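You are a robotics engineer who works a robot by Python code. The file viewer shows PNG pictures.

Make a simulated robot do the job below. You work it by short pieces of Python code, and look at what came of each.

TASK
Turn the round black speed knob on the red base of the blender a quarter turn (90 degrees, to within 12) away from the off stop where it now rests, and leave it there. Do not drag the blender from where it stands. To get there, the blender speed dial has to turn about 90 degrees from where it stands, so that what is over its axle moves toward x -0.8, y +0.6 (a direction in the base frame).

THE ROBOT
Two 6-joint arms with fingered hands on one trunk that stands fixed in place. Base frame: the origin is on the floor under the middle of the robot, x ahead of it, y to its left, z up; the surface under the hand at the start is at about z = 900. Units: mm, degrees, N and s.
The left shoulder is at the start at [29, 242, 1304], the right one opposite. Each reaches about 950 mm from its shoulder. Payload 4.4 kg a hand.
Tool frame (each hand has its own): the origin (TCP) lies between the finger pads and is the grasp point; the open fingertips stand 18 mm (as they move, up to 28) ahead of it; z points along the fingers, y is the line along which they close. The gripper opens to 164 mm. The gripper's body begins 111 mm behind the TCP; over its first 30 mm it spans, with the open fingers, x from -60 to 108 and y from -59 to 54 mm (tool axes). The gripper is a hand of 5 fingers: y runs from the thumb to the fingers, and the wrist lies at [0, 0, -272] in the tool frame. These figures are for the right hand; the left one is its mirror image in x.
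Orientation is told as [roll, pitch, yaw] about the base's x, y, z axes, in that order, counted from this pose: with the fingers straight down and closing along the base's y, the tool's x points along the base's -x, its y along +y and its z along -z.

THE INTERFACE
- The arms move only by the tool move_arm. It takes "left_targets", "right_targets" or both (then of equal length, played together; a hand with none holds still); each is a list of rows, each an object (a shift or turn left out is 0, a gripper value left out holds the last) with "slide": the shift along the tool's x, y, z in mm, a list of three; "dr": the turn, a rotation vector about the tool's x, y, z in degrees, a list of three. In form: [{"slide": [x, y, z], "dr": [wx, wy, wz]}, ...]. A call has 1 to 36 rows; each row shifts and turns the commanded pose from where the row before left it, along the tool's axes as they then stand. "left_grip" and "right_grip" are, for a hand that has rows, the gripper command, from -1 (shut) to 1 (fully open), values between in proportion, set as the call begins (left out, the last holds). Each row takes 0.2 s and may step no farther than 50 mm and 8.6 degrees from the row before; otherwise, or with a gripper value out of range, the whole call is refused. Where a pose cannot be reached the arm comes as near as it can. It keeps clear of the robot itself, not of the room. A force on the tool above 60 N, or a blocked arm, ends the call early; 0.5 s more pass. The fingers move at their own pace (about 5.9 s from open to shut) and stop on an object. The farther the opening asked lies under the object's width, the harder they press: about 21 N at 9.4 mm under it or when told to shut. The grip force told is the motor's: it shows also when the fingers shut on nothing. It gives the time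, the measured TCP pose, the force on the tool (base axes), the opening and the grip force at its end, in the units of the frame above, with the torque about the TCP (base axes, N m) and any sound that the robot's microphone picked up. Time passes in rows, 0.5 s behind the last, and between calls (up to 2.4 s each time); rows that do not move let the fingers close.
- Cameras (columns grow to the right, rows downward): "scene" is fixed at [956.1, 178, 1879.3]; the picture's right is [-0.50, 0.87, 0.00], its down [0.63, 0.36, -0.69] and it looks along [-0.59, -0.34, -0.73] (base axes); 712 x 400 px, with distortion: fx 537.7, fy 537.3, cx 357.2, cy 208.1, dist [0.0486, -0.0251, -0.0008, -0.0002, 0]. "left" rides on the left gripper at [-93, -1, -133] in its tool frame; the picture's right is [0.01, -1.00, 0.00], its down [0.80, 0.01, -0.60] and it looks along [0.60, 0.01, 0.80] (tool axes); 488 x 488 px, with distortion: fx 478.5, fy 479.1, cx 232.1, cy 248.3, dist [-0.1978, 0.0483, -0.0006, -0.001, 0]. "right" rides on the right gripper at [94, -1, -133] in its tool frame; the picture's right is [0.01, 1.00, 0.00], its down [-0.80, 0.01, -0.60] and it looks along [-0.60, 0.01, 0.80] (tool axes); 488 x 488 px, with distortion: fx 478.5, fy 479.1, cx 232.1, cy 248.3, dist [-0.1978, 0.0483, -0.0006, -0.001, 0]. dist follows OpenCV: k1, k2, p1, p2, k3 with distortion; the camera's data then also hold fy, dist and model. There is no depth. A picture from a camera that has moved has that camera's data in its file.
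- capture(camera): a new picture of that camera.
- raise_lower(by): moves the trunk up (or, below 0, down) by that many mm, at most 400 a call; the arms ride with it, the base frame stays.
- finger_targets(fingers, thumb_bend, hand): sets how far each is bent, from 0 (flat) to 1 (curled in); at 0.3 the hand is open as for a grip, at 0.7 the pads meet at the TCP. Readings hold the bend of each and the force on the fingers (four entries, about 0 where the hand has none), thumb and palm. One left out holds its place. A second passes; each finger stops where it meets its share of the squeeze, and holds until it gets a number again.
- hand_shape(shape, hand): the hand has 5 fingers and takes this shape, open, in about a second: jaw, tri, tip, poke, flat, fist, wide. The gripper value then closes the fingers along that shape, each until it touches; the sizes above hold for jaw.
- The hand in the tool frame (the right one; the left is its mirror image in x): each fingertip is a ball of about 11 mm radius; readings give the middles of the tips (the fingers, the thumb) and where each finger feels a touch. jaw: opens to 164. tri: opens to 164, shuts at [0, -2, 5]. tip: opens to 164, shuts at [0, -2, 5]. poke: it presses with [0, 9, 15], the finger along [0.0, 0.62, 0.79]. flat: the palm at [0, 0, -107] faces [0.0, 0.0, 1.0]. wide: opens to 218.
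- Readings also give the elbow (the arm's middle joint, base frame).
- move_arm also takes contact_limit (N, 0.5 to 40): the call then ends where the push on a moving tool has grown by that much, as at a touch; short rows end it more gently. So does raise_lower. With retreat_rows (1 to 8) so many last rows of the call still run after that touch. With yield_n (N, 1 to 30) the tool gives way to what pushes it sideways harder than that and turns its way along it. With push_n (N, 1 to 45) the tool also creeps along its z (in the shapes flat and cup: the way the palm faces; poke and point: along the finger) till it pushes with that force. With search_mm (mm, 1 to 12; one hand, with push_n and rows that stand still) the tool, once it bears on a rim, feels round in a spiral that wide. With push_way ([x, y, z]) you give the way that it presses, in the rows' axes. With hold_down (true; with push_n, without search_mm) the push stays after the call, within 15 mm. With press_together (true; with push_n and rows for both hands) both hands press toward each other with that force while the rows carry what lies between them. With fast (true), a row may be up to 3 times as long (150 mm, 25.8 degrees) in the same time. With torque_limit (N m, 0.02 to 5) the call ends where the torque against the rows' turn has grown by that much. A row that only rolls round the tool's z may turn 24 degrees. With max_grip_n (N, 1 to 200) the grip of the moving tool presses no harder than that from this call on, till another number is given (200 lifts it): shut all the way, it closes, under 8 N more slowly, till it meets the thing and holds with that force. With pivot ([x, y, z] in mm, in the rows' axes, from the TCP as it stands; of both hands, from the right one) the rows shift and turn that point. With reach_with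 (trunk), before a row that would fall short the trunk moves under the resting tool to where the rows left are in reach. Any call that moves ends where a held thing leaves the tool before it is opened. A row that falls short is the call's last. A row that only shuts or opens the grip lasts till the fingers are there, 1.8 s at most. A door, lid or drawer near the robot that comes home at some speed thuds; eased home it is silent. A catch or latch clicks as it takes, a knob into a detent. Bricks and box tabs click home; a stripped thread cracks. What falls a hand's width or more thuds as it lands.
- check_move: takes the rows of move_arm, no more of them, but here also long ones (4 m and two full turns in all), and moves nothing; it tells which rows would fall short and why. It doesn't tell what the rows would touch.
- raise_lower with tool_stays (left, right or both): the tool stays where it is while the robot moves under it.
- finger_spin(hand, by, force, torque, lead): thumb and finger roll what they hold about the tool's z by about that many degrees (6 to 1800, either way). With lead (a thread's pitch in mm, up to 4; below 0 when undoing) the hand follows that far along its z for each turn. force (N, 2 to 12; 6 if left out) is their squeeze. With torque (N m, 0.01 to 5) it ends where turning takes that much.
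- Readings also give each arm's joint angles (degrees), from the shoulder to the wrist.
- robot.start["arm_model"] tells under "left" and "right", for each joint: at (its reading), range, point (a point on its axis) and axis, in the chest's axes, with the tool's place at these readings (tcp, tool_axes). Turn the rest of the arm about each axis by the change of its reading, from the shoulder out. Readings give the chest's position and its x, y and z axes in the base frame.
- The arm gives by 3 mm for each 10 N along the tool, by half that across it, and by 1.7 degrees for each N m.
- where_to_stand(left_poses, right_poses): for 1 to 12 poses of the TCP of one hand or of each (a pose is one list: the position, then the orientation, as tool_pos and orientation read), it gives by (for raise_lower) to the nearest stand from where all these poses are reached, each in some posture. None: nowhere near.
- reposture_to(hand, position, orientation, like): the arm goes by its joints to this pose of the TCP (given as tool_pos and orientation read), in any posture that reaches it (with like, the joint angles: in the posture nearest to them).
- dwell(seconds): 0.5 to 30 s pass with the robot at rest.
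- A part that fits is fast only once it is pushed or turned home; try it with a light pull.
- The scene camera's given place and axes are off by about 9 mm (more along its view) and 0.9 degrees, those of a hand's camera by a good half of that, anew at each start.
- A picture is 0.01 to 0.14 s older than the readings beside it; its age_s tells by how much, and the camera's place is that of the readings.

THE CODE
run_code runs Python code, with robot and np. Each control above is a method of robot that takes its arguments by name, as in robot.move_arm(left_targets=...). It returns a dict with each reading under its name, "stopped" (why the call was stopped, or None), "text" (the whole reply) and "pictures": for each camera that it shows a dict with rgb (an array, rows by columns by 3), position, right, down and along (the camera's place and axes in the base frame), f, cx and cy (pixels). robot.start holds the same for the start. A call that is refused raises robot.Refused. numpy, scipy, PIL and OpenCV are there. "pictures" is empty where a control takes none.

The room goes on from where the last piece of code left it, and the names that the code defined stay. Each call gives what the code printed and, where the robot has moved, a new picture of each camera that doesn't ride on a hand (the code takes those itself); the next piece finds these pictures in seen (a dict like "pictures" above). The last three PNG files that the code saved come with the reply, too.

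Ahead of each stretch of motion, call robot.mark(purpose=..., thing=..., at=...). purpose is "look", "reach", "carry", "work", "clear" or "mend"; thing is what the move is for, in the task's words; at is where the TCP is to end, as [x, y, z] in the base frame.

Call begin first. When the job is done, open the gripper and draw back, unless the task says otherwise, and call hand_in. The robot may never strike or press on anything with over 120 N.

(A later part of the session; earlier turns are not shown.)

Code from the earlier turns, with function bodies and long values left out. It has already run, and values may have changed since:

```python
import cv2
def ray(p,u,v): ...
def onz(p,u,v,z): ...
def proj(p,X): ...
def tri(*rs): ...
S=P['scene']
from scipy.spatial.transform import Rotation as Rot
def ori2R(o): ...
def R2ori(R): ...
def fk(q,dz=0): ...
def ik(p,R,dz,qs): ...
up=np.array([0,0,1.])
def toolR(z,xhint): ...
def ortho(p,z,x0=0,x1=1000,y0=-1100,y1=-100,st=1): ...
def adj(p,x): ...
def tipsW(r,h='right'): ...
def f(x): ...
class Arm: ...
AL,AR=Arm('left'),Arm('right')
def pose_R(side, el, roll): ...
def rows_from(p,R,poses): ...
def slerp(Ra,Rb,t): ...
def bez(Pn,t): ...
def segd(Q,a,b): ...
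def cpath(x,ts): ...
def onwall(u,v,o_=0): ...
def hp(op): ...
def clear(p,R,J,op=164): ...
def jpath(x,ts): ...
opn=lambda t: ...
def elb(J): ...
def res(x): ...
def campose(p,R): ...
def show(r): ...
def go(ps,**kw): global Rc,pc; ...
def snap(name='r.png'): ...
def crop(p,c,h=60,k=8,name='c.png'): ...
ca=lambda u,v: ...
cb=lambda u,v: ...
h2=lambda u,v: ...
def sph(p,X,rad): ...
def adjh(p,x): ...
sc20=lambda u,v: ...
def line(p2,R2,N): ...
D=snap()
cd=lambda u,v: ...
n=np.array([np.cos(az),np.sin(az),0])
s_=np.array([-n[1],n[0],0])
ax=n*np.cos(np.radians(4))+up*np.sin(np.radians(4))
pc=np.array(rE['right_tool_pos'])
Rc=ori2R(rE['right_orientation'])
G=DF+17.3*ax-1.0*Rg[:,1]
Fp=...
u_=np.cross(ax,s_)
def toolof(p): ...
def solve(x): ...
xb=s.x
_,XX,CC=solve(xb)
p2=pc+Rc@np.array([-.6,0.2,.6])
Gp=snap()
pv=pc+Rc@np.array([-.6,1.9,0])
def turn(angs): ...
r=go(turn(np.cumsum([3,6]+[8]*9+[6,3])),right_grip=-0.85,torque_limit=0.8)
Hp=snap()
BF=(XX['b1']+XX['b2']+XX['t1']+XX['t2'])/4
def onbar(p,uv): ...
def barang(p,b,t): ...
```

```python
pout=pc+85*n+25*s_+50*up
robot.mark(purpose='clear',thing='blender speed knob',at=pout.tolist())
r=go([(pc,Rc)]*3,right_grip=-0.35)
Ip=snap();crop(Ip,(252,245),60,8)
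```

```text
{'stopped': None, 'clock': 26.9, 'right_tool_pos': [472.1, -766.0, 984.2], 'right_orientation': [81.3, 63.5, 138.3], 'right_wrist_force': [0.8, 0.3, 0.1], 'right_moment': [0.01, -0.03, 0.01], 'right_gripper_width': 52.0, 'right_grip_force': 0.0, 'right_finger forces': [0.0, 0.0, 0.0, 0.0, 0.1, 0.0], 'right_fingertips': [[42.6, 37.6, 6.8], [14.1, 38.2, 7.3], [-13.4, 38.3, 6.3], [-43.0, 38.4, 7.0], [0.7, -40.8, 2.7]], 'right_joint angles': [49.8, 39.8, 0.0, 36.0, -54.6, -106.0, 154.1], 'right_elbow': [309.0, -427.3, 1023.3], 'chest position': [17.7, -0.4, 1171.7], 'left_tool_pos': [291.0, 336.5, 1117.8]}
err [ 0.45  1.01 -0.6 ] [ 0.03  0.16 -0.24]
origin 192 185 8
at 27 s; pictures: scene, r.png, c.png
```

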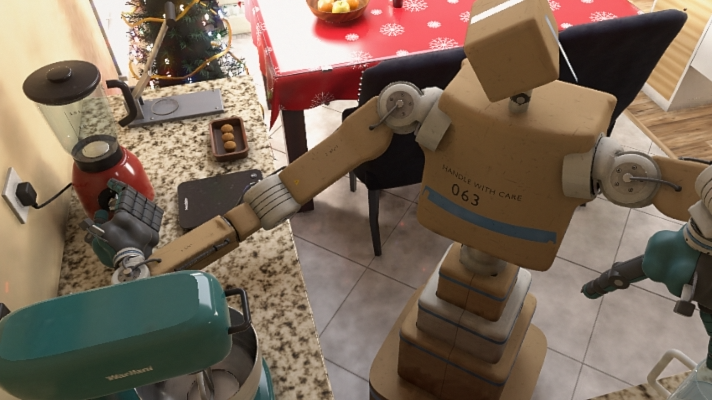

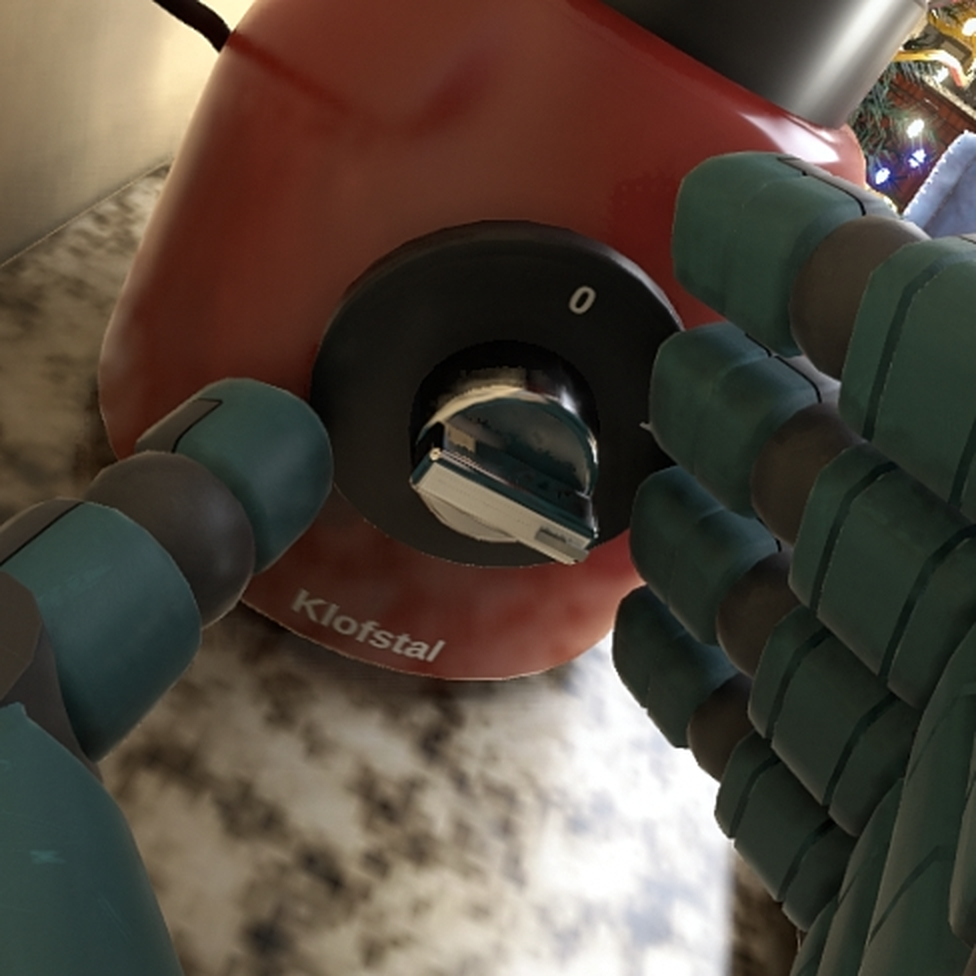

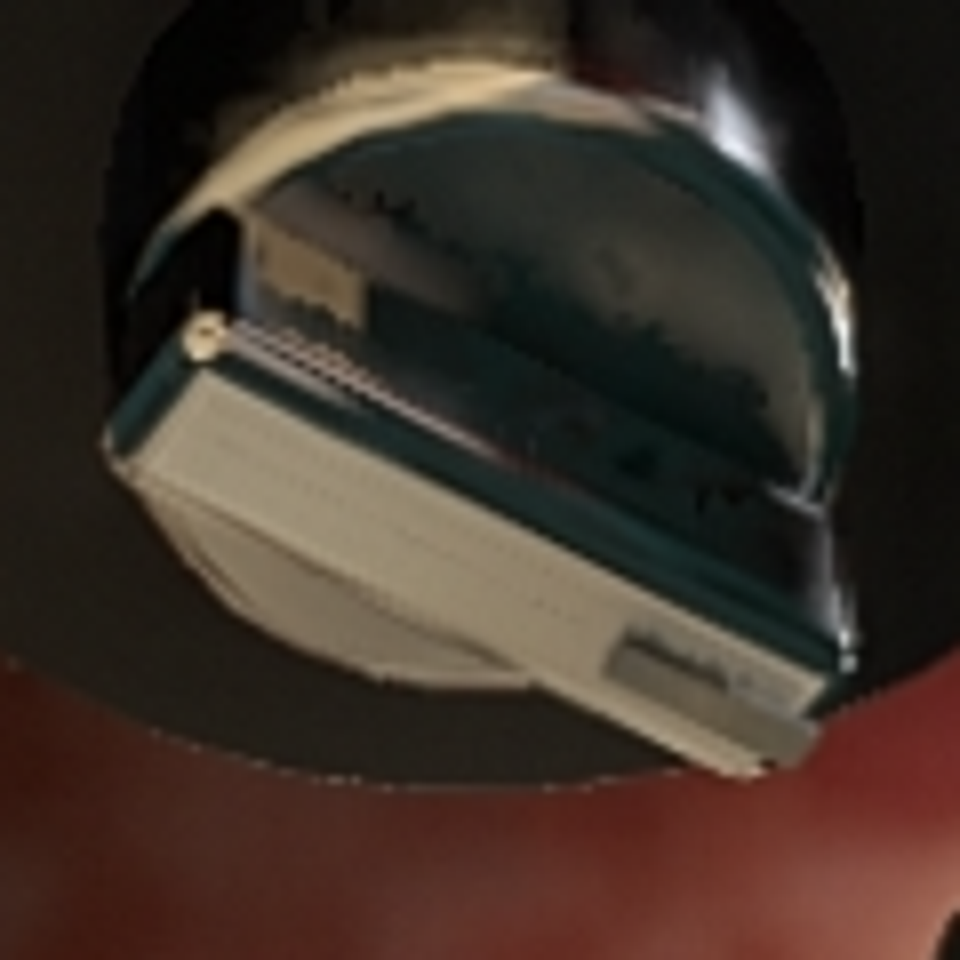

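```python
C0=np.array(r['chest position']);CA=np.array(r['chest axes']).T;qn=np.array(r['right_joint angles']);dm=np.array(r['right_tool_pos'])-AR.fk(qn)[0];print(dm)
out=[]
for dn in [80,100]:
 for dsd in [-20,0,20]:
  for du in [30,70,110]:
   for side in [3,8,14]:
    for el in [12,22,32]:
        p=pc+dn*n+dsd*s_+du*up;R=pose_R(side,el,64);q,e=AR.ik(p-dm,R,0,qn);J=AR.fk(q)[2]+dm
        c=np.r_[clear(p,R,J,110),elb(J)];c[7]+=20
        if e<.1 and abs(q[5])<109.5 and q[3]>24: out.append((round(c.min()),dn,dsd,du,side,el,q.round().tolist(),c.round().tolist()))
for o in sorted(out)[::-1][:10]: print(o)
```

```text
[ 4.11 -1.75 -4.26]
(12, 100, -20, 30, 3, 12, [64.0, 35.0, 0.0, 27.0, -54.0, -108.0, 154.0], [73.0, 78.0, 158.0, 48.0, 16.0, 75.0, 68.0, 46.0, 12.0, 121.0])
(10, 80, -20, 70, 14, 12, [49.0, 39.0, 0.0, 61.0, -50.0, -109.0, 136.0], [45.0, 58.0, 132.0, 65.0, 33.0, 37.0, 104.0, 86.0, 10.0, 67.0])
(10, 80, -20, 30, 14, 12, [47.0, 37.0, 0.0, 59.0, -50.0, -108.0, 140.0], [45.0, 47.0, 141.0, 81.0, 27.0, 72.0, 106.0, 46.0, 10.0, 52.0])
(9, 100, -20, 30, 8, 12, [55.0, 35.0, 0.0, 44.0, -53.0, -109.0, 146.0], [69.0, 72.0, 157.0, 54.0, 9.0, 73.0, 83.0, 46.0, 12.0, 86.0])
(9, 80, -20, 30, 8, 12, [53.0, 37.0, 0.0, 46.0, -52.0, -109.0, 145.0], [49.0, 54.0, 141.0, 71.0, 28.0, 73.0, 91.0, 46.0, 9.0, 80.0])
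(8, 100, -20, 30, 14, 12, [49.0, 35.0, 0.0, 57.0, -52.0, -108.0, 141.0], [65.0, 66.0, 157.0, 64.0, 8.0, 69.0, 93.0, 46.0, 14.0, 55.0])
(8, 80, -20, 30, 3, 12, [61.0, 36.0, 0.0, 31.0, -52.0, -108.0, 152.0], [53.0, 59.0, 142.0, 65.0, 34.0, 72.0, 69.0, 46.0, 8.0, 118.0])
at 27 s; pictures: none, as the robot has not moved
```

```python
pout=pc+72*n+55*up;Ro=pose_R(9,6,64)
t=np.arange(1,11)/10;t=.4*t+.6*(3*t*t-2*t**3)
ps=[(bez([pc,pc+50*ax,pc+70*ax,pout],u),slerp(Rc,Ro,u)) for u in t]
q=qn;mins=[]
for i,(p,R) in enumerate(ps):
    q,e=AR.ik(p-dm,R,0,q);J=AR.fk(q)[2]+dm;c=np.r_[clear(p,R,J,52+6*(i+1)),elb(J)];print(q.round(),round(e,1),c.round());mins.append(c[[3,4,5,9]].min())
tx=robot.check_move(right_targets=rows_from(pc,Rc,ps))['text'];print(tx)
if 'every row' in tx and min(mins)>20:
    robot.mark(purpose='clear',thing='blender speed knob',at=pout.tolist())
    r=go(ps,right_grip=0.4)
    Jp=snap();cj=adjh(Jp,xb[:6]);uv=proj(cj,XX['cap'])[0];print(uv,{k:proj(cj,XX[k])[0]*2+1 for k in '012'});crop(Jp,uv,80,6)
```

```text
[  50.   39.    0.   37.  -55. -106.  154.] 0.0 [ -5. -23. 115. 157.  93.  30. 120. -20.  36.  55.]
[  50.   39.    0.   38.  -55. -107.  153.] 0.0 [  5. -10. 119. 148.  81.  39. 118. -19.  35.  57.]
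[  50.   38.    0.   40.  -56. -108.  152.] 0.0 [ 16.   4. 123. 138.  69.  49. 116. -17.  35.  59.]
[  49.   37.    0.   43.  -56. -108.  150.] 0.0 [ 27.  17. 128. 127.  56.  60. 116. -14.  34.  62.]
[  49.   36.    0.   45.  -57. -109.  149.] 0.0 [ 36.  28. 131. 117.  46.  69. 116.  -9.  34.  58.]
[  48.   36.    0.   48.  -57. -109.  147.] 0.0 [ 43.  37. 132. 108.  37.  77. 116.  -1.  33.  55.]
[  48.   36.    0.   51.  -57. -110.  145.] 0.0 [ 48.  45. 131.  99.  32.  83. 116.   8.  31.  53.]
[  47.   36.    0.   54.  -57. -110.  143.] 0.0 [ 51.  50. 129.  91.  29.  74. 116.  19.  30.  52.]
[  47.   37.    0.   56.  -57. -111.  141.] 0.0 [ 52.  55. 127.  85.  27.  65. 114.  30.  28.  53.]
[  47.   37.    0.   58.  -57. -111.  139.] 0.0 [ 53.  59. 125.  81.  27.  58. 113.  38.  25.  54.]
every row is in reach
right fingertips at the last pose, as now bent (base frame): [[494.0, -713.0, 1093.0], [483.0, -705.0, 1067.0], [473.0, -697.0, 1042.0], [463.0, -689.0, 1017.0], [546.0, -725.0, 1021.0]]
{'stopped': None, 'clock': 30.0, 'right_tool_pos': [512.3, -708.5, 1037.9], 'right_orientation': [77.2, 63.0, 142.9], 'right_wrist_force': [-0.6, -0.4, 0.6], 'right_moment': [-0.04, -0.03, -0.04], 'right_gripper_width': 115.8, 'right_grip_force': 0.1, 'right_finger forces': [0.1, 0.0, 0.0, 0.0, 0.0, 0.0], 'right_fingertips': [[43.5, 67.3, 7.5], [14.3, 68.5, 7.1], [-13.1, 68.4, 6.8], [-43.4, 67.8, 7.3], [-0.2, -71.1, 4.1]], 'right_joint angles': [47.2, 37.1, 0.0, 57.2, -57.5, -110.6, 139.3], 'right_elbow': [304.6, -416.2, 1005.7], 'chest position': [17.8, -0.0, 1171.7], 'left_tool_pos': [291.0, 336.9, 1117.7]}
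err [-0.13 -0.83 -1.9 ] [-0.21  0.07 -0.41]
[223.75 226.34] {'0': array([505.18, 351.94]), '1': array([554.89, 436.39]), '2': array([505.67, 503.28])}
origin 143 146 6
at 30 s; pictures: scene, r.png, c.png
```

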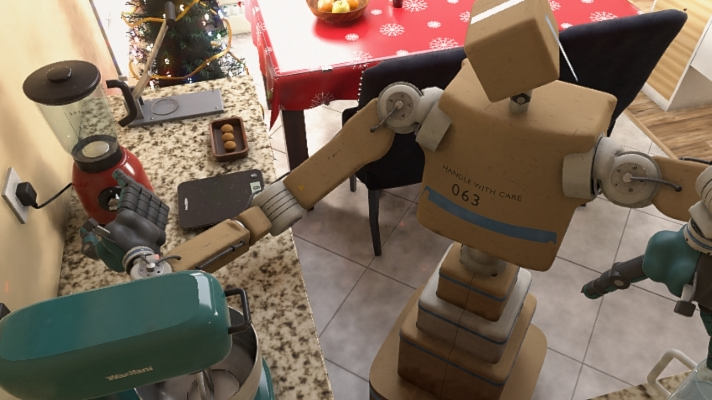

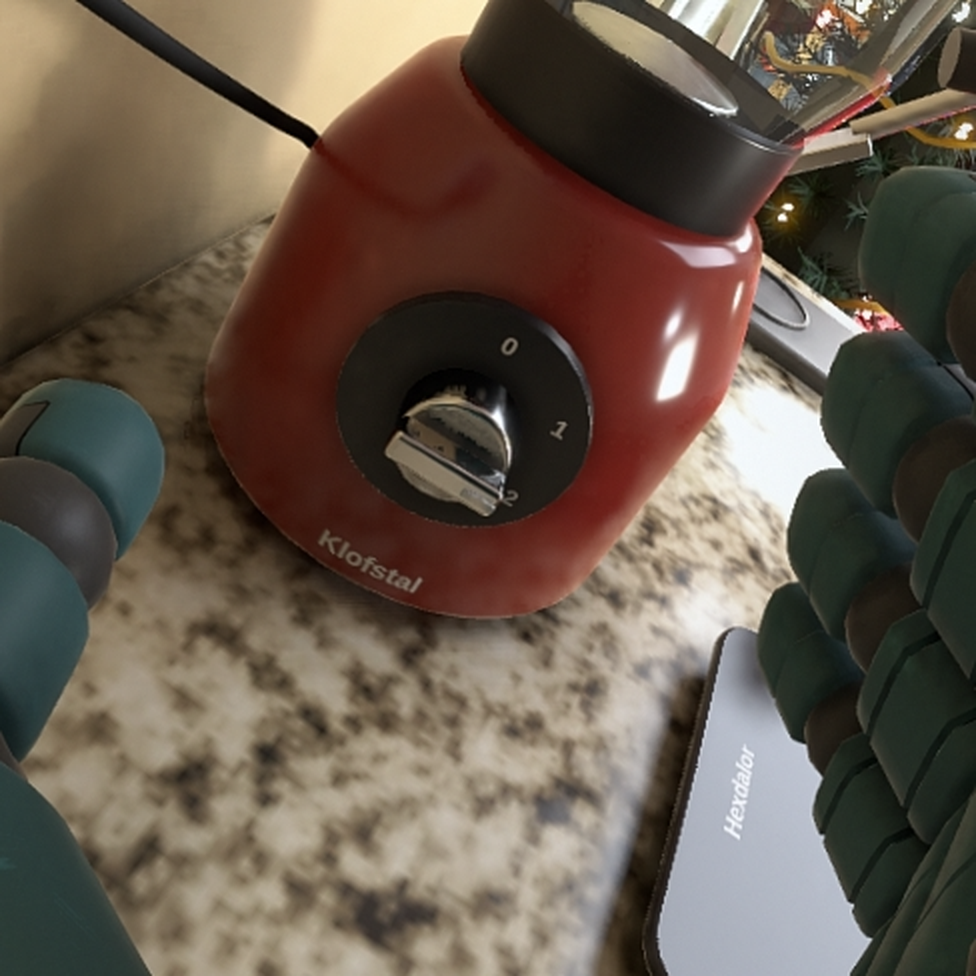

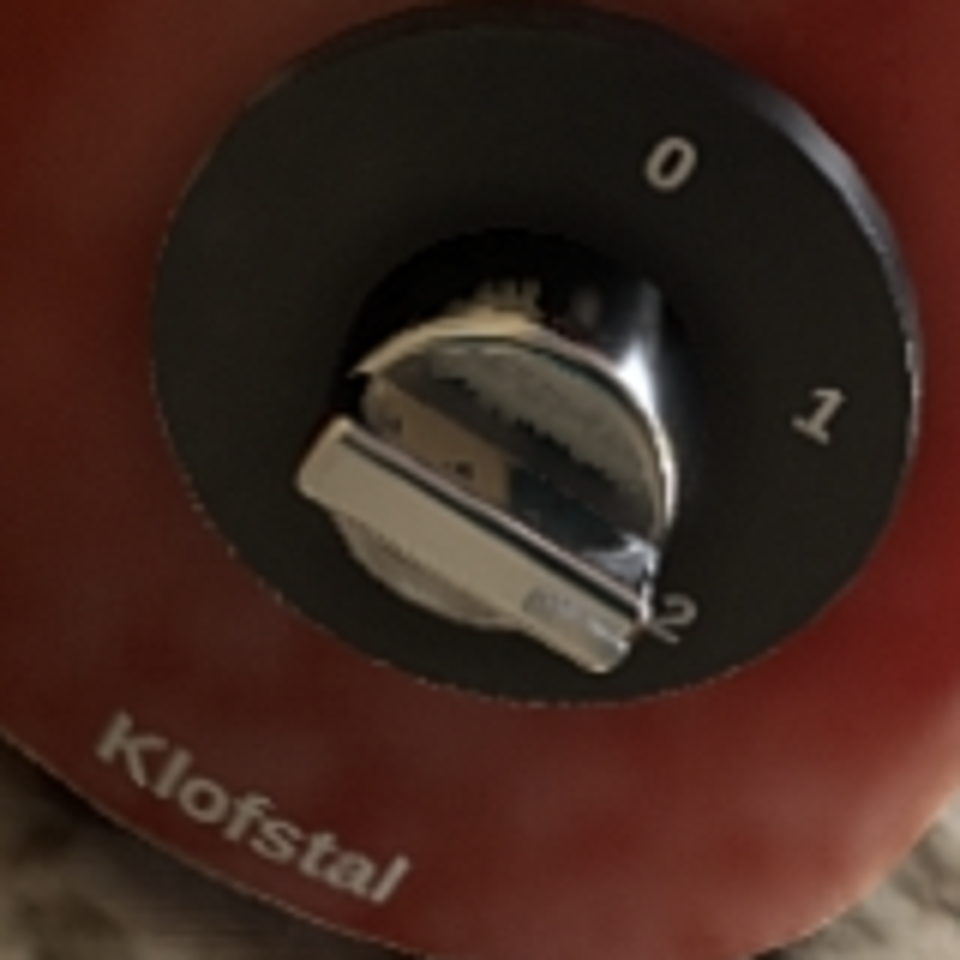

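```python
cj2=lambda u,v:(2*(143+u/6),2*(146+v/6))
print('final',barang(Jp,cj2(345,441),cj2(633,623)),barang(Jp,cj2(298,490),cj2(597,675)),'logo line',barang(Jp,cj2(97,755),cj2(385,903)))
a=cv2.cvtColor(S['rgb'],cv2.COLOR_RGB2GRAY);b=cv2.cvtColor(seen['scene']['rgb'],cv2.COLOR_RGB2GRAY)
for nm,(x0,y0,x1,y1) in dict(blender=(25,62,100,168),mixer=(20,295,260,385),tray=(207,115,250,160)).items():
    m=cv2.matchTemplate(b[y0-8:y1+8,x0-8:x1+8],a[y0:y1,x0:x1],cv2.TM_CCOEFF_NORMED);print(nm,np.array(cv2.minMaxLoc(m)[3])-8,m.max())
```

```text
final 94.4159934419827 94.05688093323772 logo line 89.57024615961168
blender [0 0] 0.98700464
mixer [0 0] 0.97502536
tray [0 0] 0.9990864
at 30 s; pictures: none, as the robot has not moved
```

Request:
hand_in()

```text
Handed in.
```

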